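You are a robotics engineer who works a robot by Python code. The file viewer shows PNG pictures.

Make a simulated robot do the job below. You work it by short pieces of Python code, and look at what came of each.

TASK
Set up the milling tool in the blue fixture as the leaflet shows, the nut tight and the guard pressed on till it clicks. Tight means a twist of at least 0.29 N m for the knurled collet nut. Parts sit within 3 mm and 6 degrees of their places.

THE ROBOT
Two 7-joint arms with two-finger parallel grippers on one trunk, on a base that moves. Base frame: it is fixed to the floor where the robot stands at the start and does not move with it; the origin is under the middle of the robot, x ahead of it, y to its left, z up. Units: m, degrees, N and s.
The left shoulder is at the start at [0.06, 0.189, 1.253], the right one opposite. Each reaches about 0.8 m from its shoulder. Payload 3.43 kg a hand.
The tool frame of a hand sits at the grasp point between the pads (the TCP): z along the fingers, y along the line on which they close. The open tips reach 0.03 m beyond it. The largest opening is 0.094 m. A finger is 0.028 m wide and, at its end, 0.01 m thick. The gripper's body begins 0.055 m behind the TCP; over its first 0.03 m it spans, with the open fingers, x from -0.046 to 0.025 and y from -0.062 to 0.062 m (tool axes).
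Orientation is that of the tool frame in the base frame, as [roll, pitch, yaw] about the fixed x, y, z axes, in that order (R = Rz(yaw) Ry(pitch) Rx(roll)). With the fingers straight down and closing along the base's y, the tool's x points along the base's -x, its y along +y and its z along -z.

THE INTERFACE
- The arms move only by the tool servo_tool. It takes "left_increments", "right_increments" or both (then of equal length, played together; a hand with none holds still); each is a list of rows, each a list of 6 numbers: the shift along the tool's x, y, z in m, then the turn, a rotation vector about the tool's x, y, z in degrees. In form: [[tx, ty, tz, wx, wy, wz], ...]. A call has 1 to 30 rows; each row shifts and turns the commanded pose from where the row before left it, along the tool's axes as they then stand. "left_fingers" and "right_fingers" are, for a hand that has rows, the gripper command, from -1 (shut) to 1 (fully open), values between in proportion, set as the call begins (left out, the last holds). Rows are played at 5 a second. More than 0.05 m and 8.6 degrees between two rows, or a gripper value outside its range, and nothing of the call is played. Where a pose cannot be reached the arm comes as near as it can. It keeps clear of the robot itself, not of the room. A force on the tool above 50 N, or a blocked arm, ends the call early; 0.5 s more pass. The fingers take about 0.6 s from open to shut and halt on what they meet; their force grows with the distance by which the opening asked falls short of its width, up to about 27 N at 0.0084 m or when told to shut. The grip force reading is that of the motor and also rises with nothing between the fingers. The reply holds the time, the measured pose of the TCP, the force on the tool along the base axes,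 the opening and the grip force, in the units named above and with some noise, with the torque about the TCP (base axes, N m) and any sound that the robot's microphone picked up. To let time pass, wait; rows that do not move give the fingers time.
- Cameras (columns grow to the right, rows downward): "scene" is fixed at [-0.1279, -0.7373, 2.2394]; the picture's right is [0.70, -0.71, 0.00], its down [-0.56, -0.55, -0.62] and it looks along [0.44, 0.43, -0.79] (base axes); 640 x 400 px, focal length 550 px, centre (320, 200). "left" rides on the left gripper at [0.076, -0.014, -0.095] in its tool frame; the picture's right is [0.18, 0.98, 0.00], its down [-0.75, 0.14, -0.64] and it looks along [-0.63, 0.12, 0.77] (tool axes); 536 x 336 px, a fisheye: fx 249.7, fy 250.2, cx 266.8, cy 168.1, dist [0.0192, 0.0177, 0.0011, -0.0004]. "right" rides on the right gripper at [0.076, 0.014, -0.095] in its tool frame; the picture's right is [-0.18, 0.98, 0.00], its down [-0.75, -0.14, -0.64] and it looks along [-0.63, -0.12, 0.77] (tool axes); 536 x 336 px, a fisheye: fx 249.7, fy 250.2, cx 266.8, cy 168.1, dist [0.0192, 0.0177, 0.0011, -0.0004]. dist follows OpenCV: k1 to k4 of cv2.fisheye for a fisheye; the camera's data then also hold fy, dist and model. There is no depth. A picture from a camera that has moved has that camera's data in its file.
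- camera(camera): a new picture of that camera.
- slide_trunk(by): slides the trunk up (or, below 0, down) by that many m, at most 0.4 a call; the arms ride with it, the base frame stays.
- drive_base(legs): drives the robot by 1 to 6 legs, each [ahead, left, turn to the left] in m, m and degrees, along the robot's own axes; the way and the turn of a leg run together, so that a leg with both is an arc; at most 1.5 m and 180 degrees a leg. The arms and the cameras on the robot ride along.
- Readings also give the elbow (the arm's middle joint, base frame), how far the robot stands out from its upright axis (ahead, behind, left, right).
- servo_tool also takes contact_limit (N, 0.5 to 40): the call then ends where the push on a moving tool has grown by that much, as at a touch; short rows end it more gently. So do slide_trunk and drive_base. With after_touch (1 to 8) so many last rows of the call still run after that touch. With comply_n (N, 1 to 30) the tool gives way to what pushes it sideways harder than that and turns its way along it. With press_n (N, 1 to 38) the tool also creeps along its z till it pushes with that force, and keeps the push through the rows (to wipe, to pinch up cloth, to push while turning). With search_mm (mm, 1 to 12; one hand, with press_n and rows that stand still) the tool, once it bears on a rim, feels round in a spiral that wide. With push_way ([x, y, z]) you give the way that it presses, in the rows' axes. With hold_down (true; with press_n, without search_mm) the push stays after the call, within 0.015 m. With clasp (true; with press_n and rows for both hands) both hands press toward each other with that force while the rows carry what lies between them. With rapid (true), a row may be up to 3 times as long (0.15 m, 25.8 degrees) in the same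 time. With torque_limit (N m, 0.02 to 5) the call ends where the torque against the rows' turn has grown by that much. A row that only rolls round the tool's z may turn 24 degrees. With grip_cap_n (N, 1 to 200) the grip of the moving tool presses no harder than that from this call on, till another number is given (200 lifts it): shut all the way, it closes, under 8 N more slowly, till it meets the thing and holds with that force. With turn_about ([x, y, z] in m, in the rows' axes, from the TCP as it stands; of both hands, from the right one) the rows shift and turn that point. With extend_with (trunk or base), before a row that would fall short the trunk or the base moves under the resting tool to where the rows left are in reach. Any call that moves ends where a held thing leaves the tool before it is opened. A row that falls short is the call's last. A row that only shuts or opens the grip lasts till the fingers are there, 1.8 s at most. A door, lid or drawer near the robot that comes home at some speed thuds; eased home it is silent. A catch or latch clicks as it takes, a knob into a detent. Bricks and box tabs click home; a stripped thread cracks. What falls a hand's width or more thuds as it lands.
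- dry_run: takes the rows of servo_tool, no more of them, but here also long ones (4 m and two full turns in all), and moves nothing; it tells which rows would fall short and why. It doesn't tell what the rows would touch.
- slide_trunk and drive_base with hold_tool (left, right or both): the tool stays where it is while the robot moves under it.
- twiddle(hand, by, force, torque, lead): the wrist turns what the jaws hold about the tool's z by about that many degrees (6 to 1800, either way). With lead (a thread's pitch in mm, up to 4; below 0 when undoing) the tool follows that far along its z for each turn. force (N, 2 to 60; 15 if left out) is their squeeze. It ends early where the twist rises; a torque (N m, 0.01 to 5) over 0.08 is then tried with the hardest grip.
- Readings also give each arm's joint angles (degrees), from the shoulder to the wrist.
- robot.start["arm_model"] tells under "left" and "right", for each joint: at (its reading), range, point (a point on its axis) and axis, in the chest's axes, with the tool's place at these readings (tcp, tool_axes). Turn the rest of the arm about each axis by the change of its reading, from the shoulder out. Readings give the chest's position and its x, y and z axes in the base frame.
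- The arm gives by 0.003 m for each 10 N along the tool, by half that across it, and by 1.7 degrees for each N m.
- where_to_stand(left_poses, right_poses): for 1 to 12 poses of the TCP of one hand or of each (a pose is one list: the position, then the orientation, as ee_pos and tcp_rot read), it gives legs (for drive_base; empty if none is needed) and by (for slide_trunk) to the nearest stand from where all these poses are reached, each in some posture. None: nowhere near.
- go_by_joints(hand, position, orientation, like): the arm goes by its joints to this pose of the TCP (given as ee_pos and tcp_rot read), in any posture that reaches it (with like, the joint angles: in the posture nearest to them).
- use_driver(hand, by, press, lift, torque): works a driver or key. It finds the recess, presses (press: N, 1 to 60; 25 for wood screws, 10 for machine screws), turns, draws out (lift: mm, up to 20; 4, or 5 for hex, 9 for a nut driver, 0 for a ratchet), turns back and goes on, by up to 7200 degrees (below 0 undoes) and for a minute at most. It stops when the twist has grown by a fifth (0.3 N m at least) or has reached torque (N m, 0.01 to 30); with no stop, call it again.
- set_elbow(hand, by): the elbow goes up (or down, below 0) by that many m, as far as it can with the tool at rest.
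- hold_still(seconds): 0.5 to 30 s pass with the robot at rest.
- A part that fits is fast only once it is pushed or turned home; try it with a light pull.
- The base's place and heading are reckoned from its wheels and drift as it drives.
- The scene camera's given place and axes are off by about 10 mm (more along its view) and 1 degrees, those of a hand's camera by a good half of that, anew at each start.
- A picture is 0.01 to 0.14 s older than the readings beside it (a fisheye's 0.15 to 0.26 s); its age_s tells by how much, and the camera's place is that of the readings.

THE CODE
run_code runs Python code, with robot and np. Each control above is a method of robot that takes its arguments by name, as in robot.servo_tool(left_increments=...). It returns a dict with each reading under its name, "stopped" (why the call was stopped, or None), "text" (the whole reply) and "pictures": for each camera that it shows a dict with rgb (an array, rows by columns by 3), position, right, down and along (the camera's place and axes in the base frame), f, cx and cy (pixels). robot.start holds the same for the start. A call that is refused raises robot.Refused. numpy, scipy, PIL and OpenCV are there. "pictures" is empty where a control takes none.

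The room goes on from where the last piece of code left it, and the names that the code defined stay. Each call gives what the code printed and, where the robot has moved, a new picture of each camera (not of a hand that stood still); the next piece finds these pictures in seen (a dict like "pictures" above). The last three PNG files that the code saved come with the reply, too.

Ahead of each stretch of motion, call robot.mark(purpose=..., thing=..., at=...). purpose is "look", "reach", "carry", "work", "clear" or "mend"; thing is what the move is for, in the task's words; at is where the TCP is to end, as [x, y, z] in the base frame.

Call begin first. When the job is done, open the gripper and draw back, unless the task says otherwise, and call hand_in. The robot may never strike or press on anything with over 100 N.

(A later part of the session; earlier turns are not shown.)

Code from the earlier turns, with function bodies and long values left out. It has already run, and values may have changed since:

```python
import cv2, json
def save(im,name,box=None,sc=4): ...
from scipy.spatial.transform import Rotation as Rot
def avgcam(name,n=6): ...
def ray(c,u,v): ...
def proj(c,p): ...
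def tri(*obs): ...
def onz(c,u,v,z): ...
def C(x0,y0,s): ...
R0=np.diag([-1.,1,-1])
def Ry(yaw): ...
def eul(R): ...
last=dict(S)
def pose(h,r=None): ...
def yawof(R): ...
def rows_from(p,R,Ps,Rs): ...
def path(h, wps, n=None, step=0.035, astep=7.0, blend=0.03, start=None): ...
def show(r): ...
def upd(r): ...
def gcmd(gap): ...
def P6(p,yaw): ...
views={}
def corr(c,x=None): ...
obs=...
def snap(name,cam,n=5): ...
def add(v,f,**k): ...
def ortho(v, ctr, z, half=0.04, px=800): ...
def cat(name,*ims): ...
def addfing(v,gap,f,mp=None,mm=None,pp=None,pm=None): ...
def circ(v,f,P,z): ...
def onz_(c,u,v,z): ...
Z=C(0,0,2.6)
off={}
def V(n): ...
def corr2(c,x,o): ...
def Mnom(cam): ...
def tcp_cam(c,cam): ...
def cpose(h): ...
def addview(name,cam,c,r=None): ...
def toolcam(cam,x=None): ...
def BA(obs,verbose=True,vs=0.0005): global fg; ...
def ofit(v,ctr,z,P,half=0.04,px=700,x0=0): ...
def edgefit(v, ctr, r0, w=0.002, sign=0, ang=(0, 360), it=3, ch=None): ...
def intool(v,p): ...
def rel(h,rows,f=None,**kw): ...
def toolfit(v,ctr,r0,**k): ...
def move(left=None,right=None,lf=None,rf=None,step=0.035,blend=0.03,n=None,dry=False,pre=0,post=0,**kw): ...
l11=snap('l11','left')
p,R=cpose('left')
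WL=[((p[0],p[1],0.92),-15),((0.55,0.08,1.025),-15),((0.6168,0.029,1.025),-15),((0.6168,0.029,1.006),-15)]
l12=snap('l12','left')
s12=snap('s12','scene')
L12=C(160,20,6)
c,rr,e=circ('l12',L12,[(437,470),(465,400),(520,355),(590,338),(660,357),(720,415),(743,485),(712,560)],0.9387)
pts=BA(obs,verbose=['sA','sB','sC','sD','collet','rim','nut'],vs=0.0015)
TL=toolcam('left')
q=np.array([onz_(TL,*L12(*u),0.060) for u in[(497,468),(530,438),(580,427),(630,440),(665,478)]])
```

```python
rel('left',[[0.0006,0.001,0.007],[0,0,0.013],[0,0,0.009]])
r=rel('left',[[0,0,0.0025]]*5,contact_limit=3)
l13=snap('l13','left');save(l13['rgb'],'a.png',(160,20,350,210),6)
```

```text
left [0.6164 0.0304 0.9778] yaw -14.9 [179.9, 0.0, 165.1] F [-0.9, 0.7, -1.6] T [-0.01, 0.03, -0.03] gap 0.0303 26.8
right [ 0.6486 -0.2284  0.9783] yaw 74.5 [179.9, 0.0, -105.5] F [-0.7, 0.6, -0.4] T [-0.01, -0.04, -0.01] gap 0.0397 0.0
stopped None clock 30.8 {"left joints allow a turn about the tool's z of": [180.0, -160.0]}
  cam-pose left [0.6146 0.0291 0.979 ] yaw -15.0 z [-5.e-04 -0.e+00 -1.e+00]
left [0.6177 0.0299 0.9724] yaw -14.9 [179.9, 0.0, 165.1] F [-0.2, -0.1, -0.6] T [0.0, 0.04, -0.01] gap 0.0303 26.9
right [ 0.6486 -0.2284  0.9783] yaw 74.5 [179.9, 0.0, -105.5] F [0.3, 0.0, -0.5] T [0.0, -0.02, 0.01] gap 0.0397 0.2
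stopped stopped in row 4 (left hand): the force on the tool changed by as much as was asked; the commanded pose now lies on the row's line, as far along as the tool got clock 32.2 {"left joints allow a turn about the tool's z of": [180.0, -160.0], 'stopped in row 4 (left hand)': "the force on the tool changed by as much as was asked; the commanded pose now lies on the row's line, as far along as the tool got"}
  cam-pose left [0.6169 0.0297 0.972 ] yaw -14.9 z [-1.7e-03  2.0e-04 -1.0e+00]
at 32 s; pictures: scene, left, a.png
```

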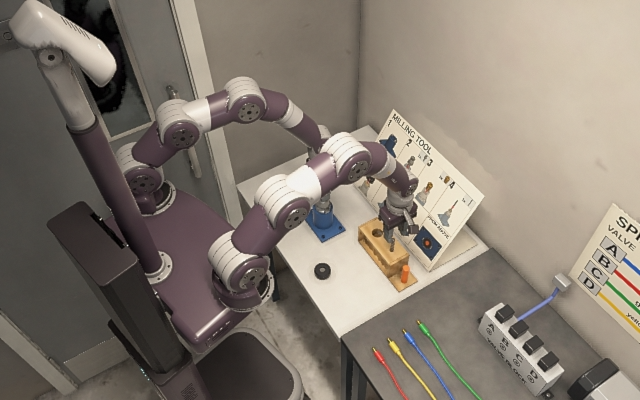

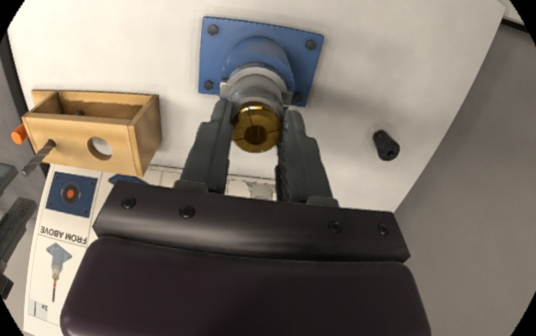

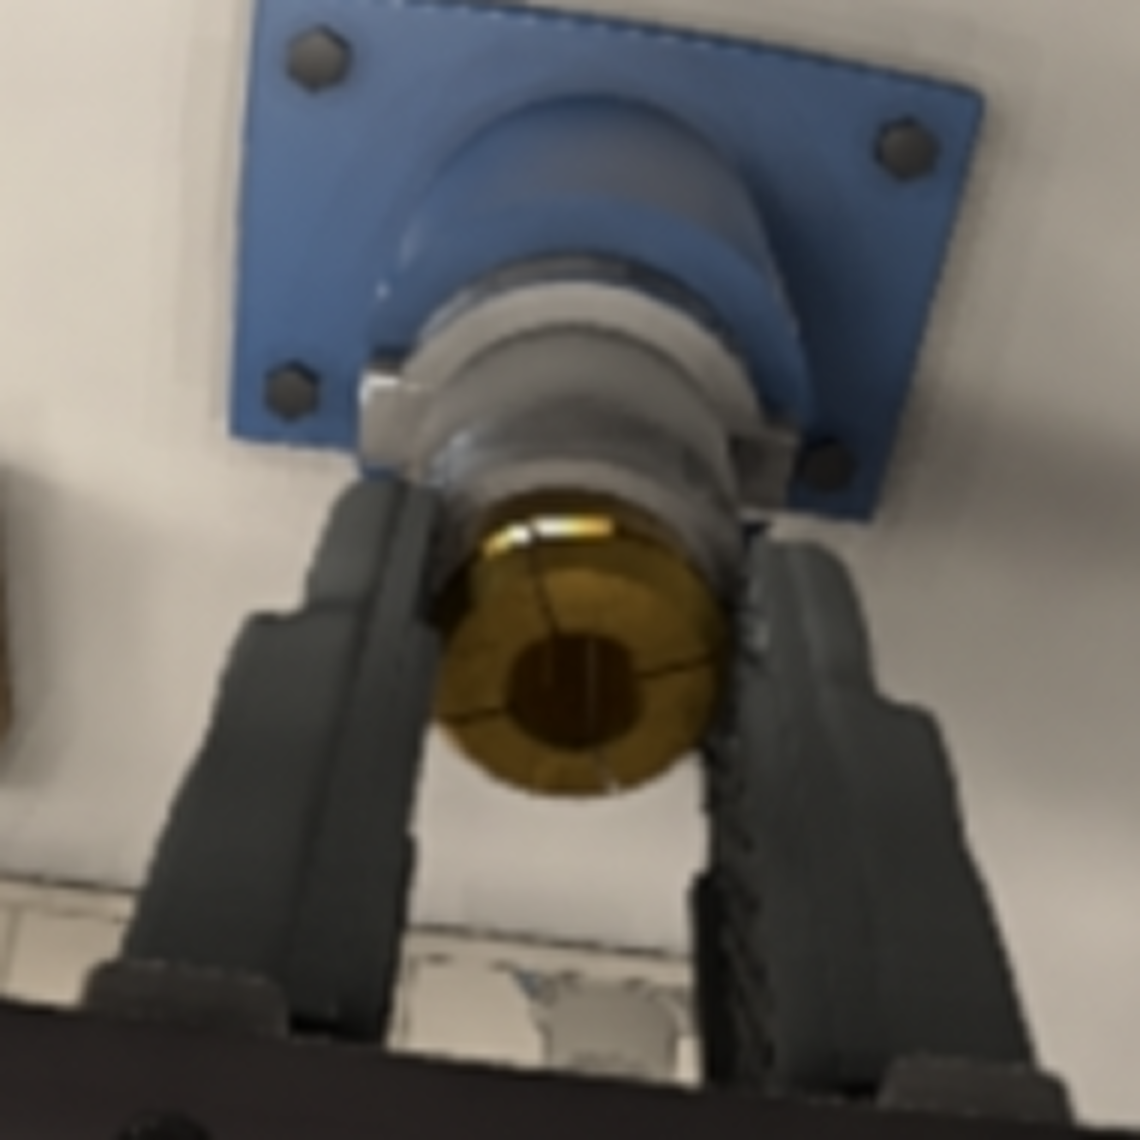

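```python
robot.mark(purpose='clear',thing='brass collet',at=[0.6168,0.029,0.995])
rel('left',[[0],[0,0,-0.008],[0,0,-0.014]],f=gcmd(0.046))
l14=snap('l14','left');save(l14['rgb'],'a.png',(160,20,350,210),6)
```

```text
left [0.6166 0.0291 0.9947] yaw -14.9 [179.9, 0.0, 165.1] F [0.6, 0.1, 0.6] T [0.01, -0.01, 0.01] gap 0.0465 0.0
right [ 0.6484 -0.2284  0.9784] yaw 74.5 [179.9, 0.0, -105.5] F [-0.1, 0.4, 0.1] T [0.0, 0.01, 0.0] gap 0.0397 0.1
stopped None clock 33.5 {"left joints allow a turn about the tool's z of": [180.0, -160.0]}
  cam-pose left [0.6148 0.0292 0.9956] yaw -14.9 z [ 7.e-04 -0.e+00 -1.e+00]
at 33 s; pictures: scene, left, a.png
```

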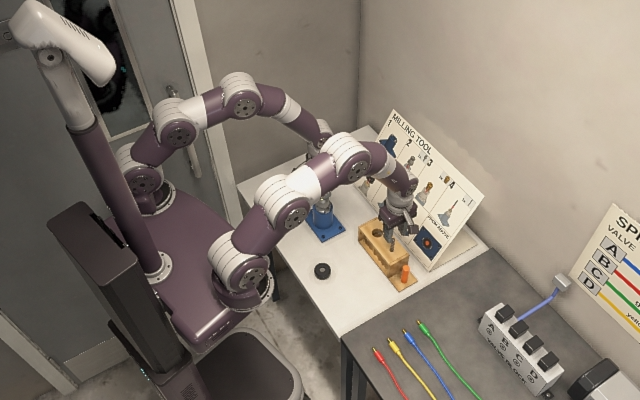

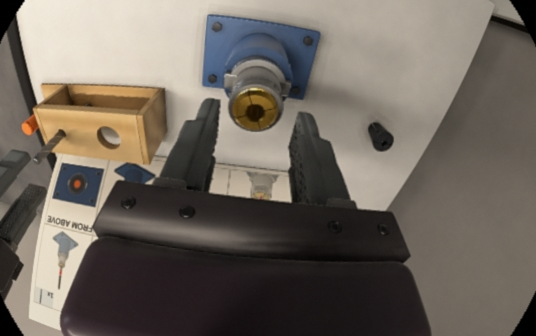

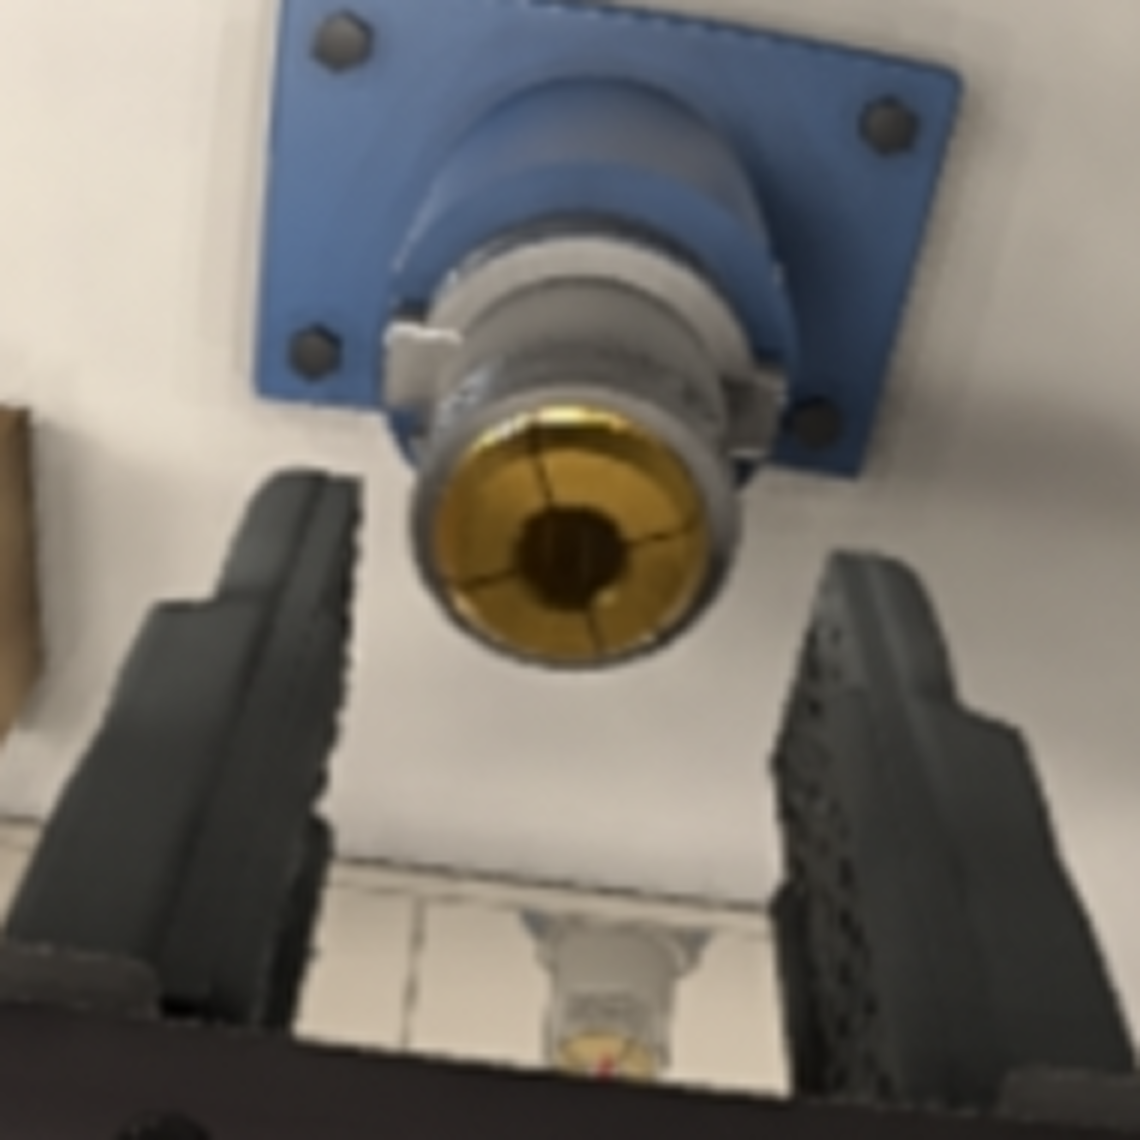

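```python
add('l14',L12,sA=(342,41),sB=(889,125),sC=(815,422),sD=(316,351),pl1=(256,392),pl3=(856,476))
add('l13',L12,sA=(319,59),sB=(905,149),sC=(826,465),sD=(292,389),pl1=(232,436),pl3=(870,519))
c,rr,e=circ('l14',L12,[(413,525),(450,430),(510,395),(580,384),(660,405),(722,465),(742,530),(700,620),(580,670),(460,620)],0.9398);print(c,rr,e.round(4))
obs['rim'].append(('l14',*proj(V('l14'),c)[0]))
pts=BA(obs,verbose=['rim','cutter','cutfoot'],vs=0.0015)
for z in(0.942,0.944,0.946):print(onz_(V('l14'),*L12(572,558),z).round(4))
def Rt(yaw,tilt): return Rot.from_euler('z',yaw,degrees=True).as_matrix()@Rot.from_euler('y',-tilt,degrees=True).as_matrix()@R0
for P_,R_ in[((0.455,0.125,1.0),Rt(-30,30)),((0.455,0.125,1.0),Rt(-30,40)),((0.455,0.125,1.02),Rt(-30,40))]:
    print(R_[:,2].round(2),proj(toolcam('left'),(np.array([[0.6166,0.0282,z] for z in(0.88,0.944,1.04)])-P_)@R_).round(0).tolist())
WL=[((0.58,0.05,1.01),-17),((0.455,0.125,1.0),Rt(-30,38))]
move(left=WL,dry=True)
print(intool('r9',pts['cutter']).round(4),intool('r9',pts['cutfoot']).round(4))
```

```text
[0.61649013 0.02848335 0.9398    ] 0.019457992229377347 [ 0.0002  0.0005 -0.0001 -0.0003 -0.0002 -0.0001  0.0004  0.      0.
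 -0.0005]
scene [-2.4  1.2  5.5] [ 0.76 -0.87  1.13] +- [8.  7.9 6.4]
left [  4.3   5.2 -10.4] [-0.44  0.8   0.83] +- [0.5 0.8 1.3]
right [-4.8  1.2  7.8] [ 0.39  0.33 -0.77] +- [0.4 0.7 1.1]
finger [0.0136 0.0302 0.0009] res [ 0.4  0.2  0.6  2.1 -0.1  0.2 -0.1 -0.6  0.4 -0.1 -0.2 -0.6 -0.1  0.2
  0.   0.3  0.  -0.1 -0.  -1.4  1.2  0.1 -0.4  0.1  0.1  0.2  0.2 -0.3
 -0.5  0.5 -0.5 -0.  -0.2 -0.   0.3 -0.3 -0.2  0.1 -0.3 -0.3  0.1  0.3
 -0.3  0.2]
{'l0': [-0.2, 0.7, 0.0], 'l1': [1.1, 0.1, 0.1], 'l12': [-0.6, -0.1, -0.0], 'l13': [-1.0, -0.3, 0.7], 'l14': [0.3, -0.4, -0.3], 'l9': [0.4, -0.4, -0.3], 'r0': [-1.6, 0.8, 0.1], 'r1': [1.0, 1.4, 0.6], 'r2': [-0.2, 0.6, -1.0], 'r3': [-0.4, -0.8, 0.9], 'r5': [-0.2, 1.2, 1.6], 'r7': [-1.1, -1.2, 0.7], 'r8': [1.0, 0.1, -2.5], 'r9': [0.7, -1.0, -1.2]}
cutter [ 0.6442 -0.2287  0.9313] [0.8 0.8 1.5] [('s0', 0.3), ('r0', 0.3), ('l0', 0.7), ('r1', 0.1), ('l1', 0.2), ('r2', 0.8), ('r3', 0.4), ('r9', 0.0)]
cutfoot [ 0.6442 -0.2283  0.8756] [0.8 0.8 1.7] [('s0', 0.3), ('r0', 0.0), ('r1', 0.0), ('l1', 0.5), ('r2', 0.2), ('r9', 0.0)]
rim [0.6166 0.0282 0.9399] [0.7 0.6 1.5] [('r8', 0.4), ('r7', 0.3), ('l12', 0.1), ('l14', 0.1)]
[0.6189 0.0274 0.942 ]
[0.6178 0.0276 0.944 ]
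[0.6168 0.0277 0.946 ]
[ 0.43 -0.25 -0.87] [[244.0, 126.0], [239.0, 168.0], [231.0, 242.0]]
[ 0.56 -0.32 -0.77] [[248.0, 99.0], [242.0, 143.0], [233.0, 216.0]]
[ 0.56 -0.32 -0.77] [[250.0, 86.0], [244.0, 128.0], [235.0, 201.0]]
9 every row is in reach
[-0.0004  0.0042  0.0454] [-0.001   0.0041  0.1011]
at 33 s; pictures: scene
```

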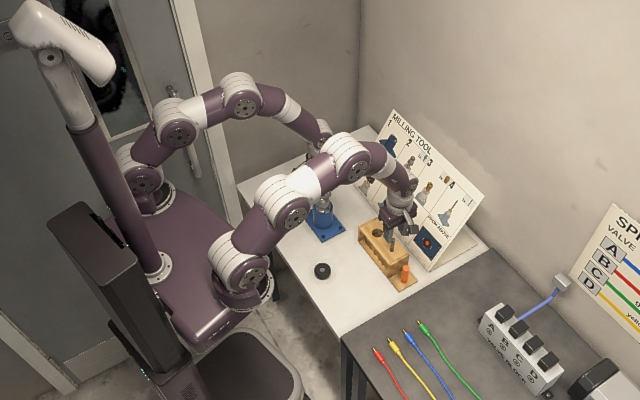

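```python
robot.mark(purpose='reach',thing='milling cutter',at=[0.6442,-0.2285,0.916])
WL=[((0.58,0.05,1.02),-17),((0.455,0.125,1.02),Rt(-30,42))]
a,b=cpose('left'),pose('left');rl=path('left',WL,n=10,start=((a[0]+b[0])/2,a[1]))
w=np.array([1,2,2.5,2.5,2.5,2.5,2.5,2,1.5,.7]);w/=w.sum();u=np.array([1,2,2,1,0,0,0,0,0,0])/6
rr=[[-0.0006*u[i],0.0041*u[i],0.061*w[i],0,0,0] for i in range(10)]
upd(robot.servo_tool(left_increments=rl,right_increments=rr,left_fingers=1.0,right_fingers=gcmd(0.030)))
r15=snap('r15','right');l15=snap('l15','left')
save(r15['rgb'],'a.png',(170,0,390,230),5);save(l15['rgb'],'b.png',None,2.6)
print(cpose('right')[0],intool('r15',pts['cutter']),intool('r15',pts['cutfoot']))
```

```text
left [0.4581 0.1272 1.019 ] yaw -29.2 [-178.0, 41.7, 150.8] F [-0.2, 0.2, 0.3] T [-0.01, 0.0, 0.01] gap 0.0939 0.1
right [ 0.6434 -0.2262  0.9172] yaw 74.5 [179.9, 0.0, -105.5] F [0.0, 0.6, -1.0] T [0.04, 0.03, 0.01] gap 0.0299 0.0
stopped None clock 38.3 {"left joints allow a turn about the tool's z of": [0.0, -350.0], "right joints allow a turn about the tool's z of": [250.0, -90.0]}
[ 0.64413193 -0.22760855  0.91673543] [ 0.00105766 -0.00027564 -0.01457323] [ 0.00054339 -0.00035997  0.04110849]
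at 38 s; pictures: scene, right, left, a.png, b.png
```

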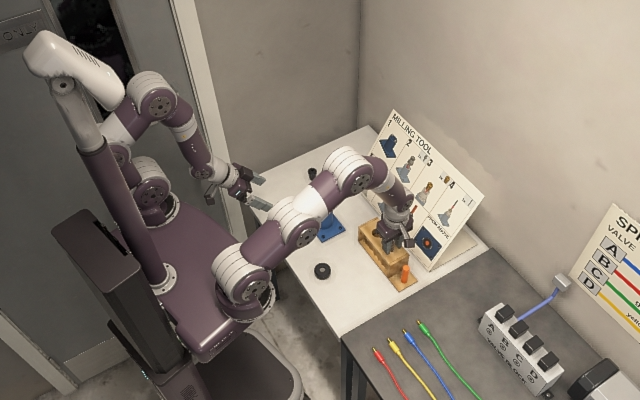

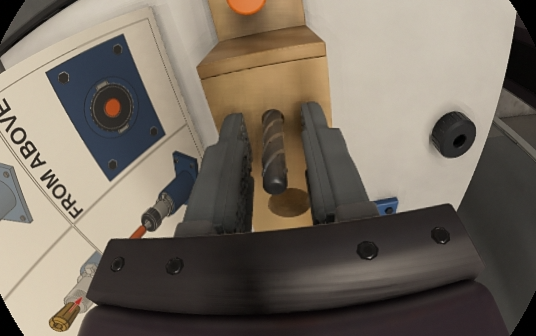

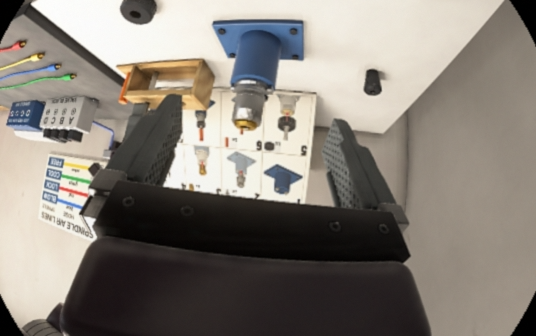

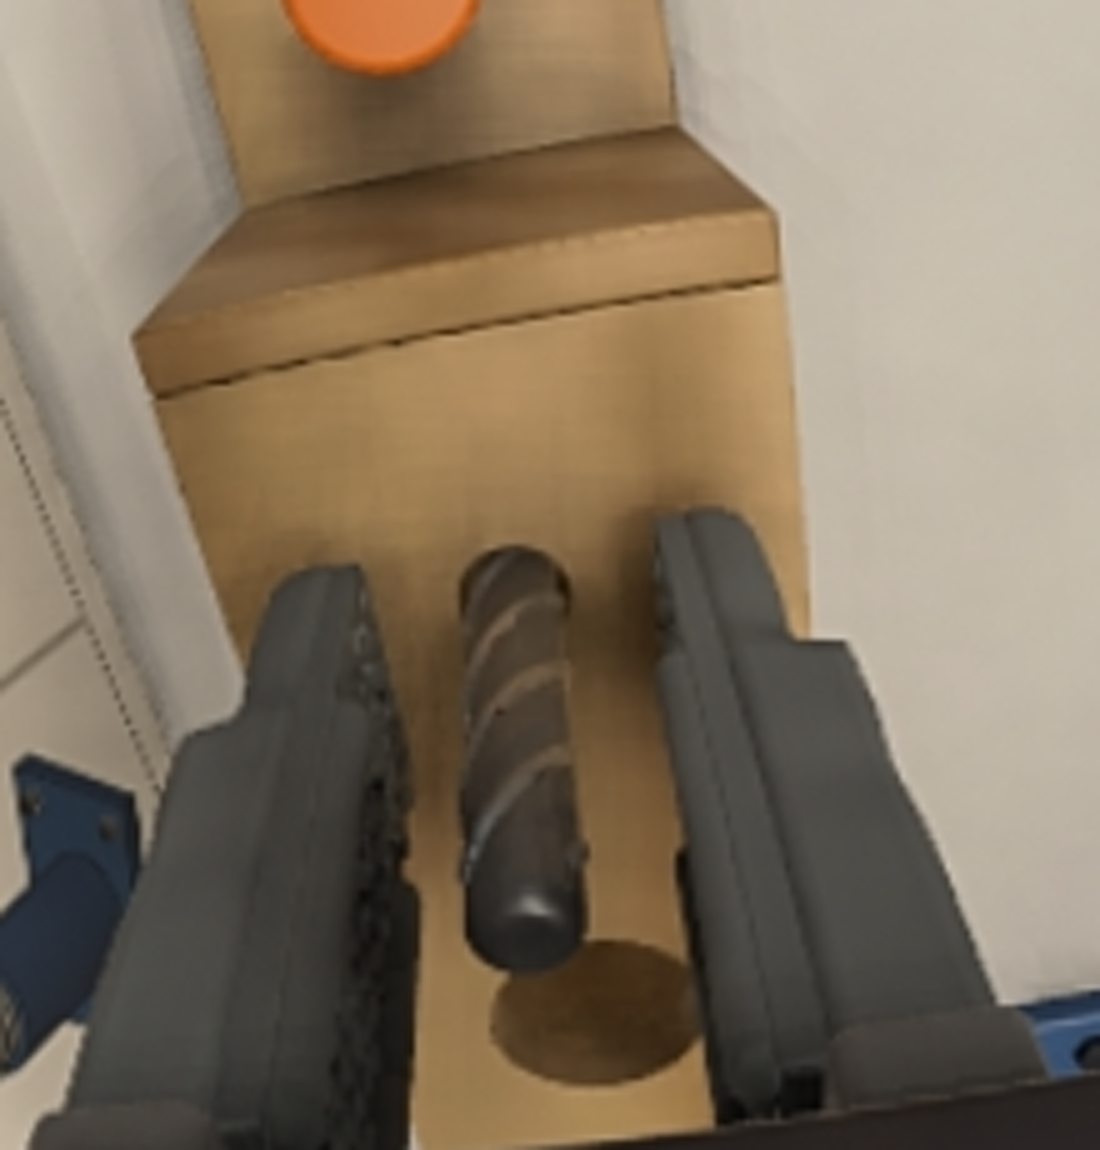

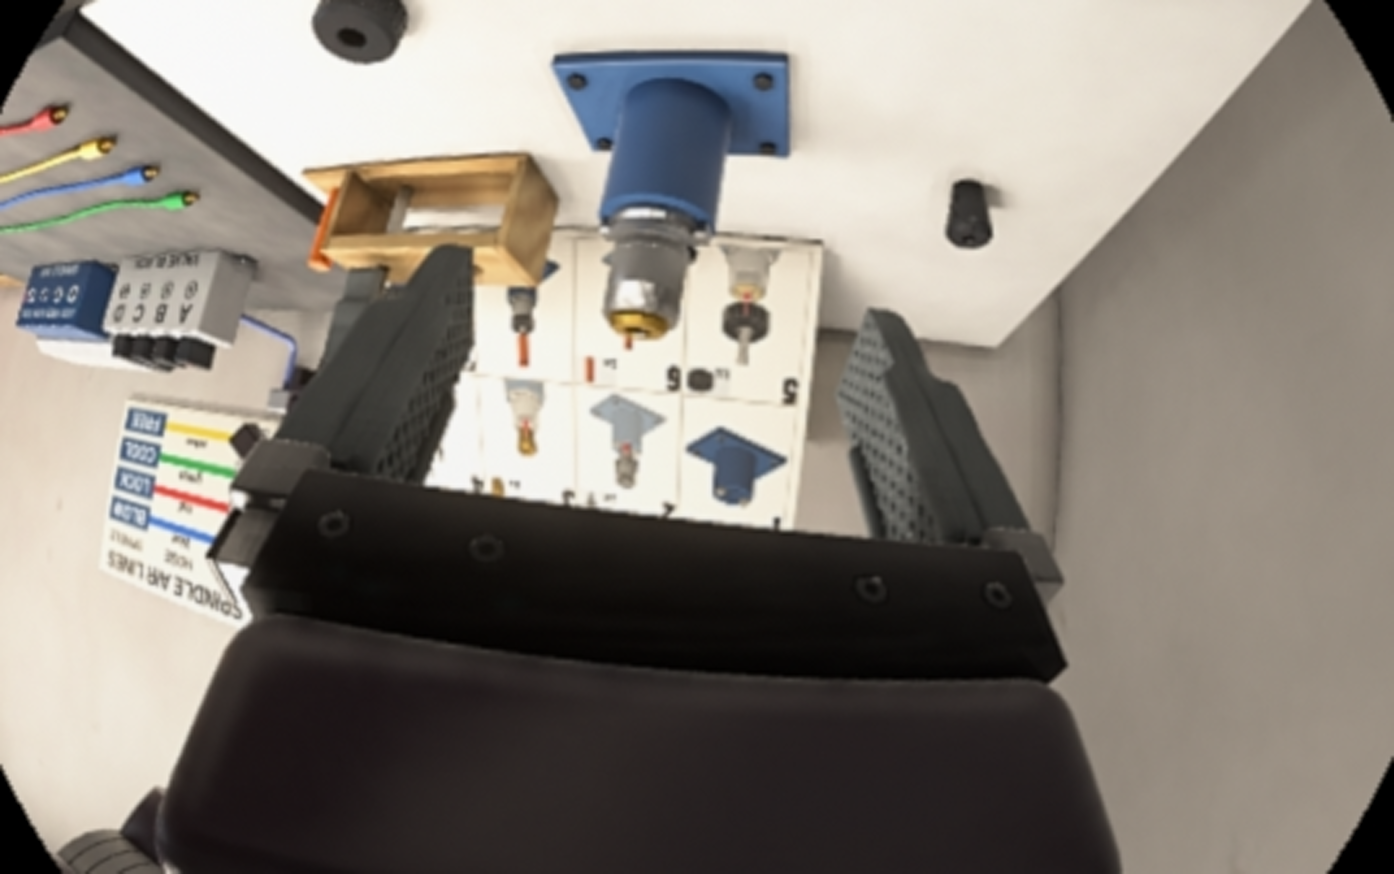

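```python
R15=C(170,0,5)
add('r15',R15,cutter=(526,918),cutfoot=(516,592),st1=(777,213),st4=(778,279))
add('l15',Z,sA=(576,81),sB=(763,81),sC=(768,148),nut=(353,37),blk=(968,235))
pts=BA(obs,verbose=['cutter','cutfoot','nut'],vs=0.0015)
print(intool('r15',pts['cutter']).round(4),intool('r15',pts['cutfoot']).round(4))
save(l15['rgb'],'a.png',(205,60,295,150),12)
print(last['left_joint angles'],last['trunk travel left (down, up)'],last['chest position'])
```

```text
scene [-2.5  0.5  6.2] [ 0.73 -0.86  1.16] +- [8.  7.9 6.1]
left [  4.3   5.4 -10.8] [-0.42  0.77  0.85] +- [0.4 0.7 1.1]
right [-4.7  1.5  7.5] [ 0.42  0.28 -0.76] +- [0.3 0.7 1. ]
finger [0.0136 0.0299 0.0009] res [ 0.3  0.2  0.6  2.1 -0.1  0.2 -0.  -0.6  0.4 -0.1 -0.2 -0.6 -0.1  0.1
  0.1  0.3  0.1 -0.1  0.  -1.4  1.2  0.  -0.4  0.   0.1  0.2  0.1 -0.3
 -0.4  0.5 -0.5  0.  -0.2 -0.   0.3 -0.4 -0.2  0.1 -0.3 -0.3  0.1  0.3
 -0.3  0.2]
{'l0': [0.0, 0.6, -0.0], 'l1': [1.4, 0.1, -0.0], 'l12': [-0.5, -0.3, -0.1], 'l13': [-0.9, -0.5, 0.6], 'l14': [0.5, -0.6, -0.3], 'l15': [-0.8, 0.8, 0.3], 'l9': [0.6, -0.5, -0.3], 'r0': [-1.3, 0.9, 0.1], 'r1': [1.2, 1.4, 0.6], 'r15': [-0.3, 0.5, -0.2], 'r2': [-0.1, 0.4, -1.1], 'r3': [-0.4, -1.0, 0.9], 'r5': [-0.2, 1.1, 1.6], 'r7': [-1.1, -1.3, 0.7], 'r8': [1.0, 0.1, -2.7], 'r9': [0.6, -1.0, -1.0]}
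nut [ 0.4798 -0.1017  0.82  ] [0.7 0.7 1.3] [('s0', 0.7), ('r0', 0.4), ('l0', 0.2), ('l1', 0.2), ('r1', 0.3), ('l9', 0.1), ('r9', 0.1), ('l15', 0.3)]
cutter [ 0.644  -0.2287  0.9318] [0.7 0.7 1.3] [('s0', 0.3), ('r0', 0.2), ('l0', 0.7), ('r1', 0.2), ('l1', 0.2), ('r2', 0.8), ('r3', 0.4), ('r9', 0.1), ('r15', 0.2)]
cutfoot [ 0.6441 -0.2285  0.8757] [0.7 0.7 1.4] [('s0', 0.3), ('r0', 0.1), ('r1', 0.1), ('l1', 0.5), ('r2', 0.2), ('r9', 0.3), ('r15', 0.4)]
[ 0.0015 -0.0006 -0.0152] [ 0.0012 -0.0007  0.0409]
[-10.3, -19.0, 65.6, 126.7, 155.2, 35.6, -173.6] [-0.775, 0.215] [0.1305, 0.0391, 1.2027]
at 38 s; pictures: a.png
```

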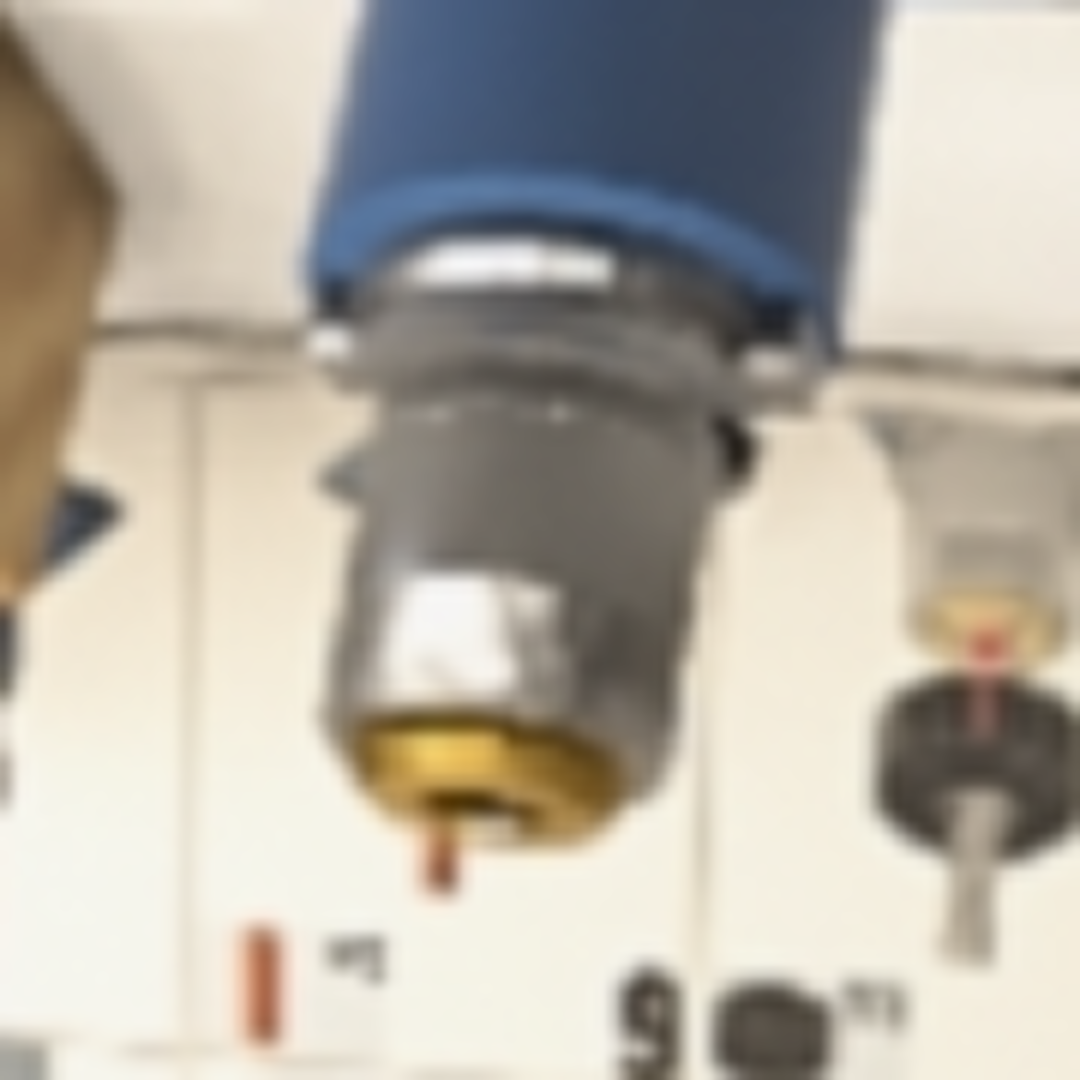

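```python
rel('right',[[0.001,-0.0006,0],[0],[0],[0]],f=-1)
r16=snap('r16','right');save(r16['rgb'],'a.png',(170,0,390,230),5)
p,R=cpose('right')
WR=[((p[0],p[1],1.02),74.6),((0.635,-0.15,1.078),74.6),((0.6166,0.0282,1.078),74.6),((0.6166,0.0282,1.066),74.6)]
move(right=WR,dry=True)
```

```text
left [0.4581 0.1276 1.0187] yaw -29.1 [-178.0, 41.7, 150.9] F [-0.4, 0.2, 0.1] T [-0.02, 0.0, -0.01] gap 0.0939 0.2
right [ 0.6442 -0.2277  0.9192] yaw 74.5 [179.8, 0.0, -105.5] F [-0.9, 1.9, 2.4] T [0.06, 0.04, 0.0] gap 0.0116 27.2
stopped None clock 39.2 {'left_mean force': [0.06, 0.01, 0.06], 'right_mean force': [0.07, 1.09, 1.84], "right joints allow a turn about the tool's z of": [250.0, -80.0]}
  cam-pose right [ 0.6434 -0.2275  0.917 ] yaw 74.6 z [-0.0037  0.0012 -1.    ]
13 every row is in reach
at 39 s; pictures: scene, right, a.png
```

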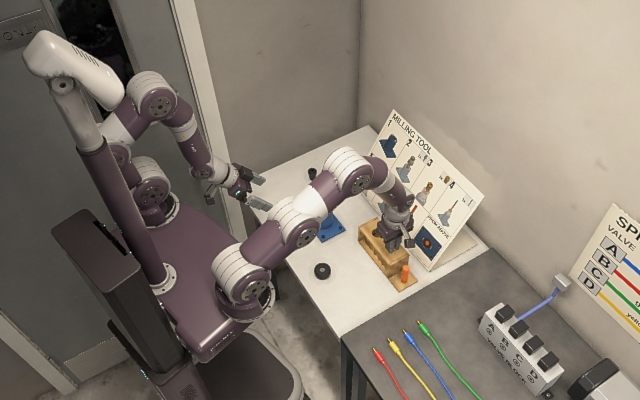

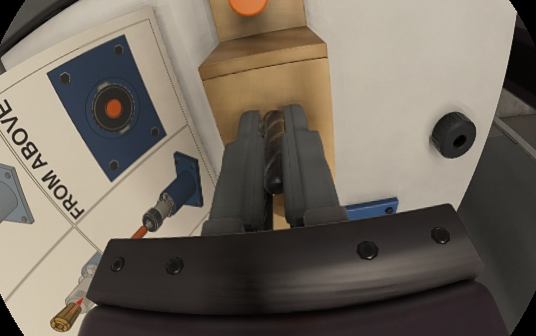

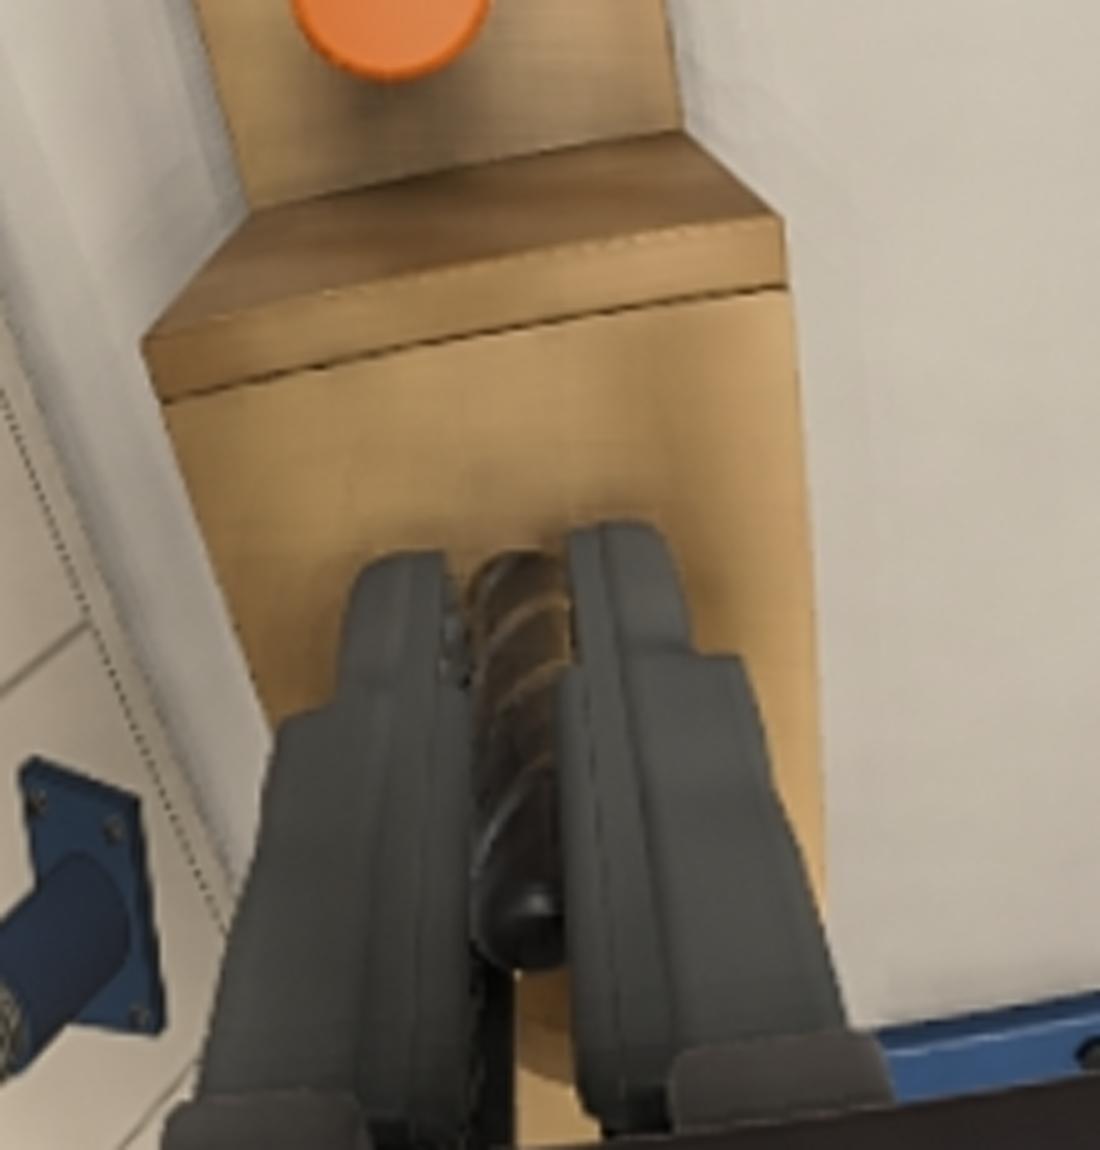

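```python
robot.mark(purpose='carry',thing='milling cutter',at=[0.6166,0.0282,1.02])
a,b=cpose('right'),pose('right');p=(a[0]+b[0])/2
WR=[((p[0],p[1],1.03),74.6),((0.635,-0.15,1.078),74.6),((0.6166,0.0282,1.078),74.6),((0.6166,0.0282,1.066),74.6)]
move(right=WR,step=0.023,blend=0.025)
r17=snap('r17','right');l17=snap('l17','left')
save(r17['rgb'],'a.png',(210,20,340,140),9);save(l17['rgb'],'b.png',(190,80,310,210),8)
print(last['chest position'],last['right_joint angles'])
```

```text
left [0.4573 0.1283 1.0181] yaw -29.1 [-178.0, 41.7, 150.9] F [0.3, -0.7, 0.6] T [-0.02, 0.0, -0.03] gap 0.0939 0.1
right [0.6166 0.0279 1.0639] yaw 74.5 [179.8, -0.1, -105.5] F [0.3, 0.0, -0.8] T [0.04, -0.04, -0.02] gap 0.0116 27.3
stopped None clock 44.0 {"right joints allow a turn about the tool's z of": [220.0, -120.0]}
  cam-pose right [0.6177 0.0266 1.0629] yaw 74.6 z [-0.0041 -0.0015 -1.    ]
[0.1301, 0.0397, 1.2028] [-22.7, 47.8, -13.4, 96.6, 0.1, 49.1, -52.2]
at 44 s; pictures: scene, right, a.png, b.png
```

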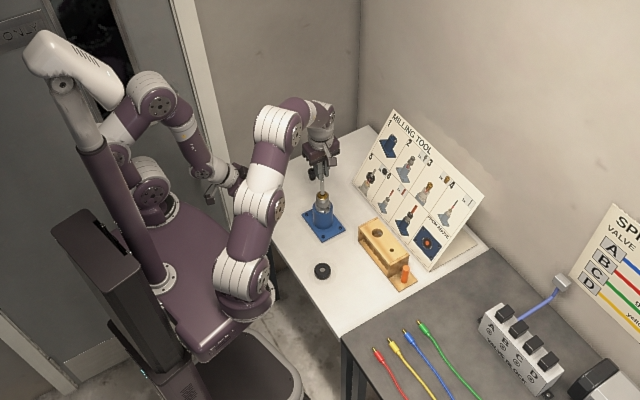

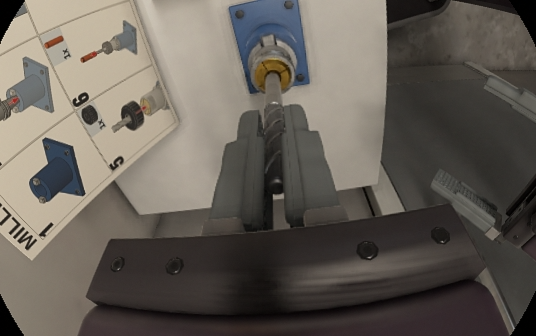

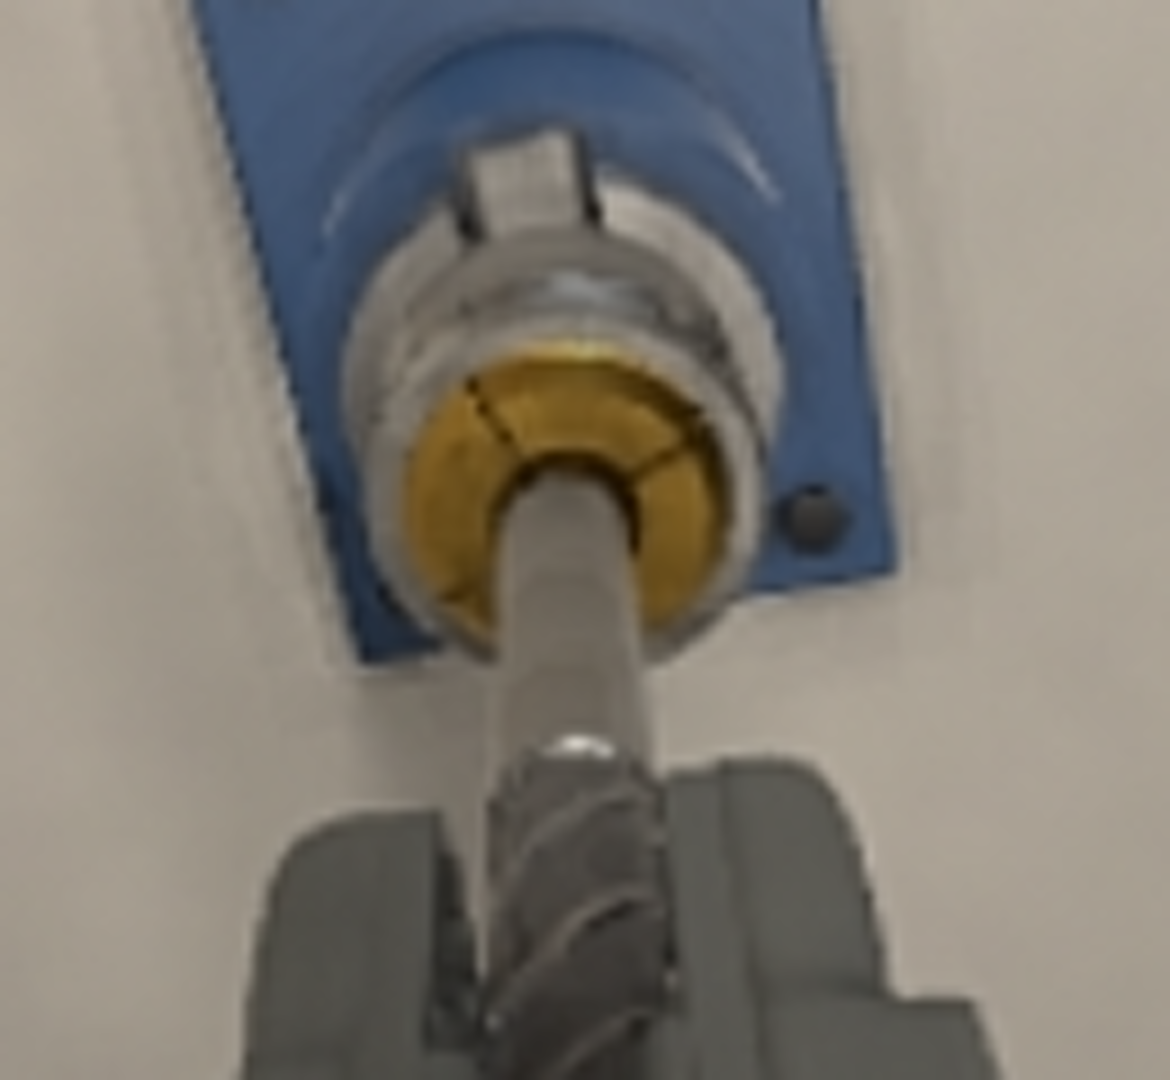

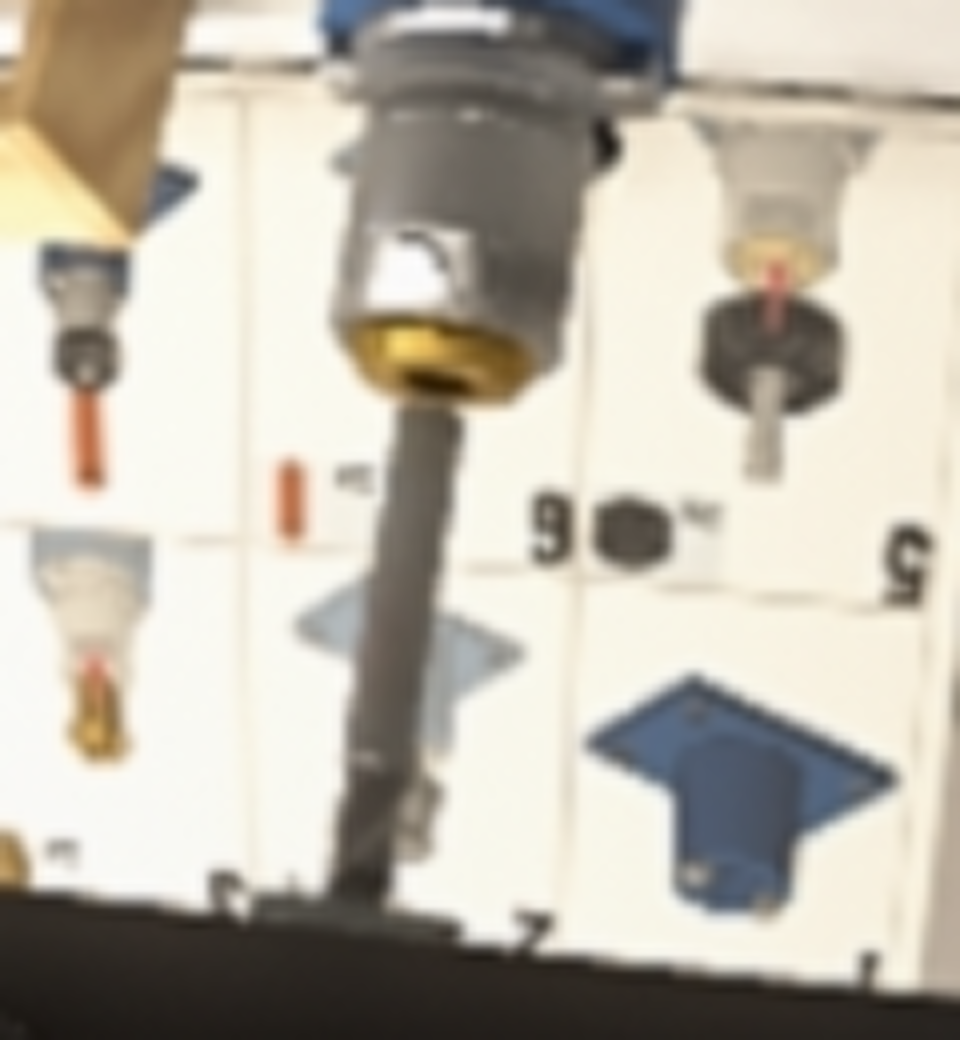

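```python
R17=C(210,20,9);L17=C(190,80,8)
off['l17']=off['l15'].copy()
save(r17['rgb'],'a.png',(255,55,292,100),24);save(l17['rgb'],'b.png',(225,110,265,150),24)
b_,e=tri((V('r17'),*R17(566,523)),(V('l17'),*L17(436,381)));print('bore',b_,e)
t_,e=tri((V('r17'),*R17(563,530)),(V('l17'),*L17(431,416)));print('tip',t_,e,intool('r17',b_).round(4),intool('r17',t_).round(4))
u_,e=tri((V('r17'),*R17(574,815)),(V('l17'),*L17(382,765)));print('flute start',u_,e,intool('r17',u_).round(4))
def sidefit(v,ctr,z0,z1,n=8,w=0.012):
    # lateral middle and width of an upright dark/light bar, as seen from view v
    cam=V(v);d=np.array(ctr)[:2]-cam['position'][:2];d/=np.linalg.norm(d);lat=np.array([-d[1],d[0],0]);s=np.linspace(-w,w,241)
    g=views[v]['rgb'].astype(np.float32).mean(2);out=[]
    for z in np.linspace(z0,z1,n):
        uv=proj(cam,np.r_[ctr[:2],z]+s[:,None]*lat).astype(np.float32)[None]
        pr=cv2.GaussianBlur(cv2.remap(g,uv[...,0],uv[...,1],cv2.INTER_CUBIC),(15,1),4)[0];dd=np.gradient(pr)
        a=s[dd[:120].argmin()];b=s[120+dd[120:].argmax()];out.append((round(z,4),round((a+b)/2*1e3,2),round((b-a)*1e3,1)))
    return lat.round(2),[tuple(map(float,o)) for o in out]
print(sidefit('l17',b_,0.956,1.03,12));print(sidefit('l17',b_,0.915,0.94,6,w=0.026))
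```

```text
bore [0.6169 0.026  0.947 ] [0.0002, 0.0002]
tip [0.6172 0.0253 0.9527] [0.0009, 0.0009] [0.0004 0.0002 0.1159] [ 0.0011 -0.0003  0.1102]
flute start [0.6177 0.026  1.0113] [0.0008, 0.0008] [ 0.0004 -0.0004  0.0516]
(array([0.5 , 0.87, 0.  ]), [(0.956, 0.4, 11.2), (0.9627, 0.0, 11.2), (0.9695, 0.55, 11.5), (0.9762, 0.25, 11.3), (0.9829, -0.45, 11.9), (0.9896, 0.45, 11.1), (0.9964, -0.05, 11.3), (1.0031, 2.75, 17.1), (1.0098, 0.9, 12.4), (1.0165, 3.55, 15.3), (1.0233, 3.1, 15.8), (1.03, 0.55, 10.1)])
(array([0.5 , 0.87, 0.  ]), [(0.915, 0.54, 40.1), (0.92, 0.65, 39.0), (0.925, 0.43, 39.4), (0.93, 0.65, 39.4), (0.935, 0.33, 39.2), (0.94, 0.87, 39.4)])
at 44 s; pictures: a.png, b.png
```

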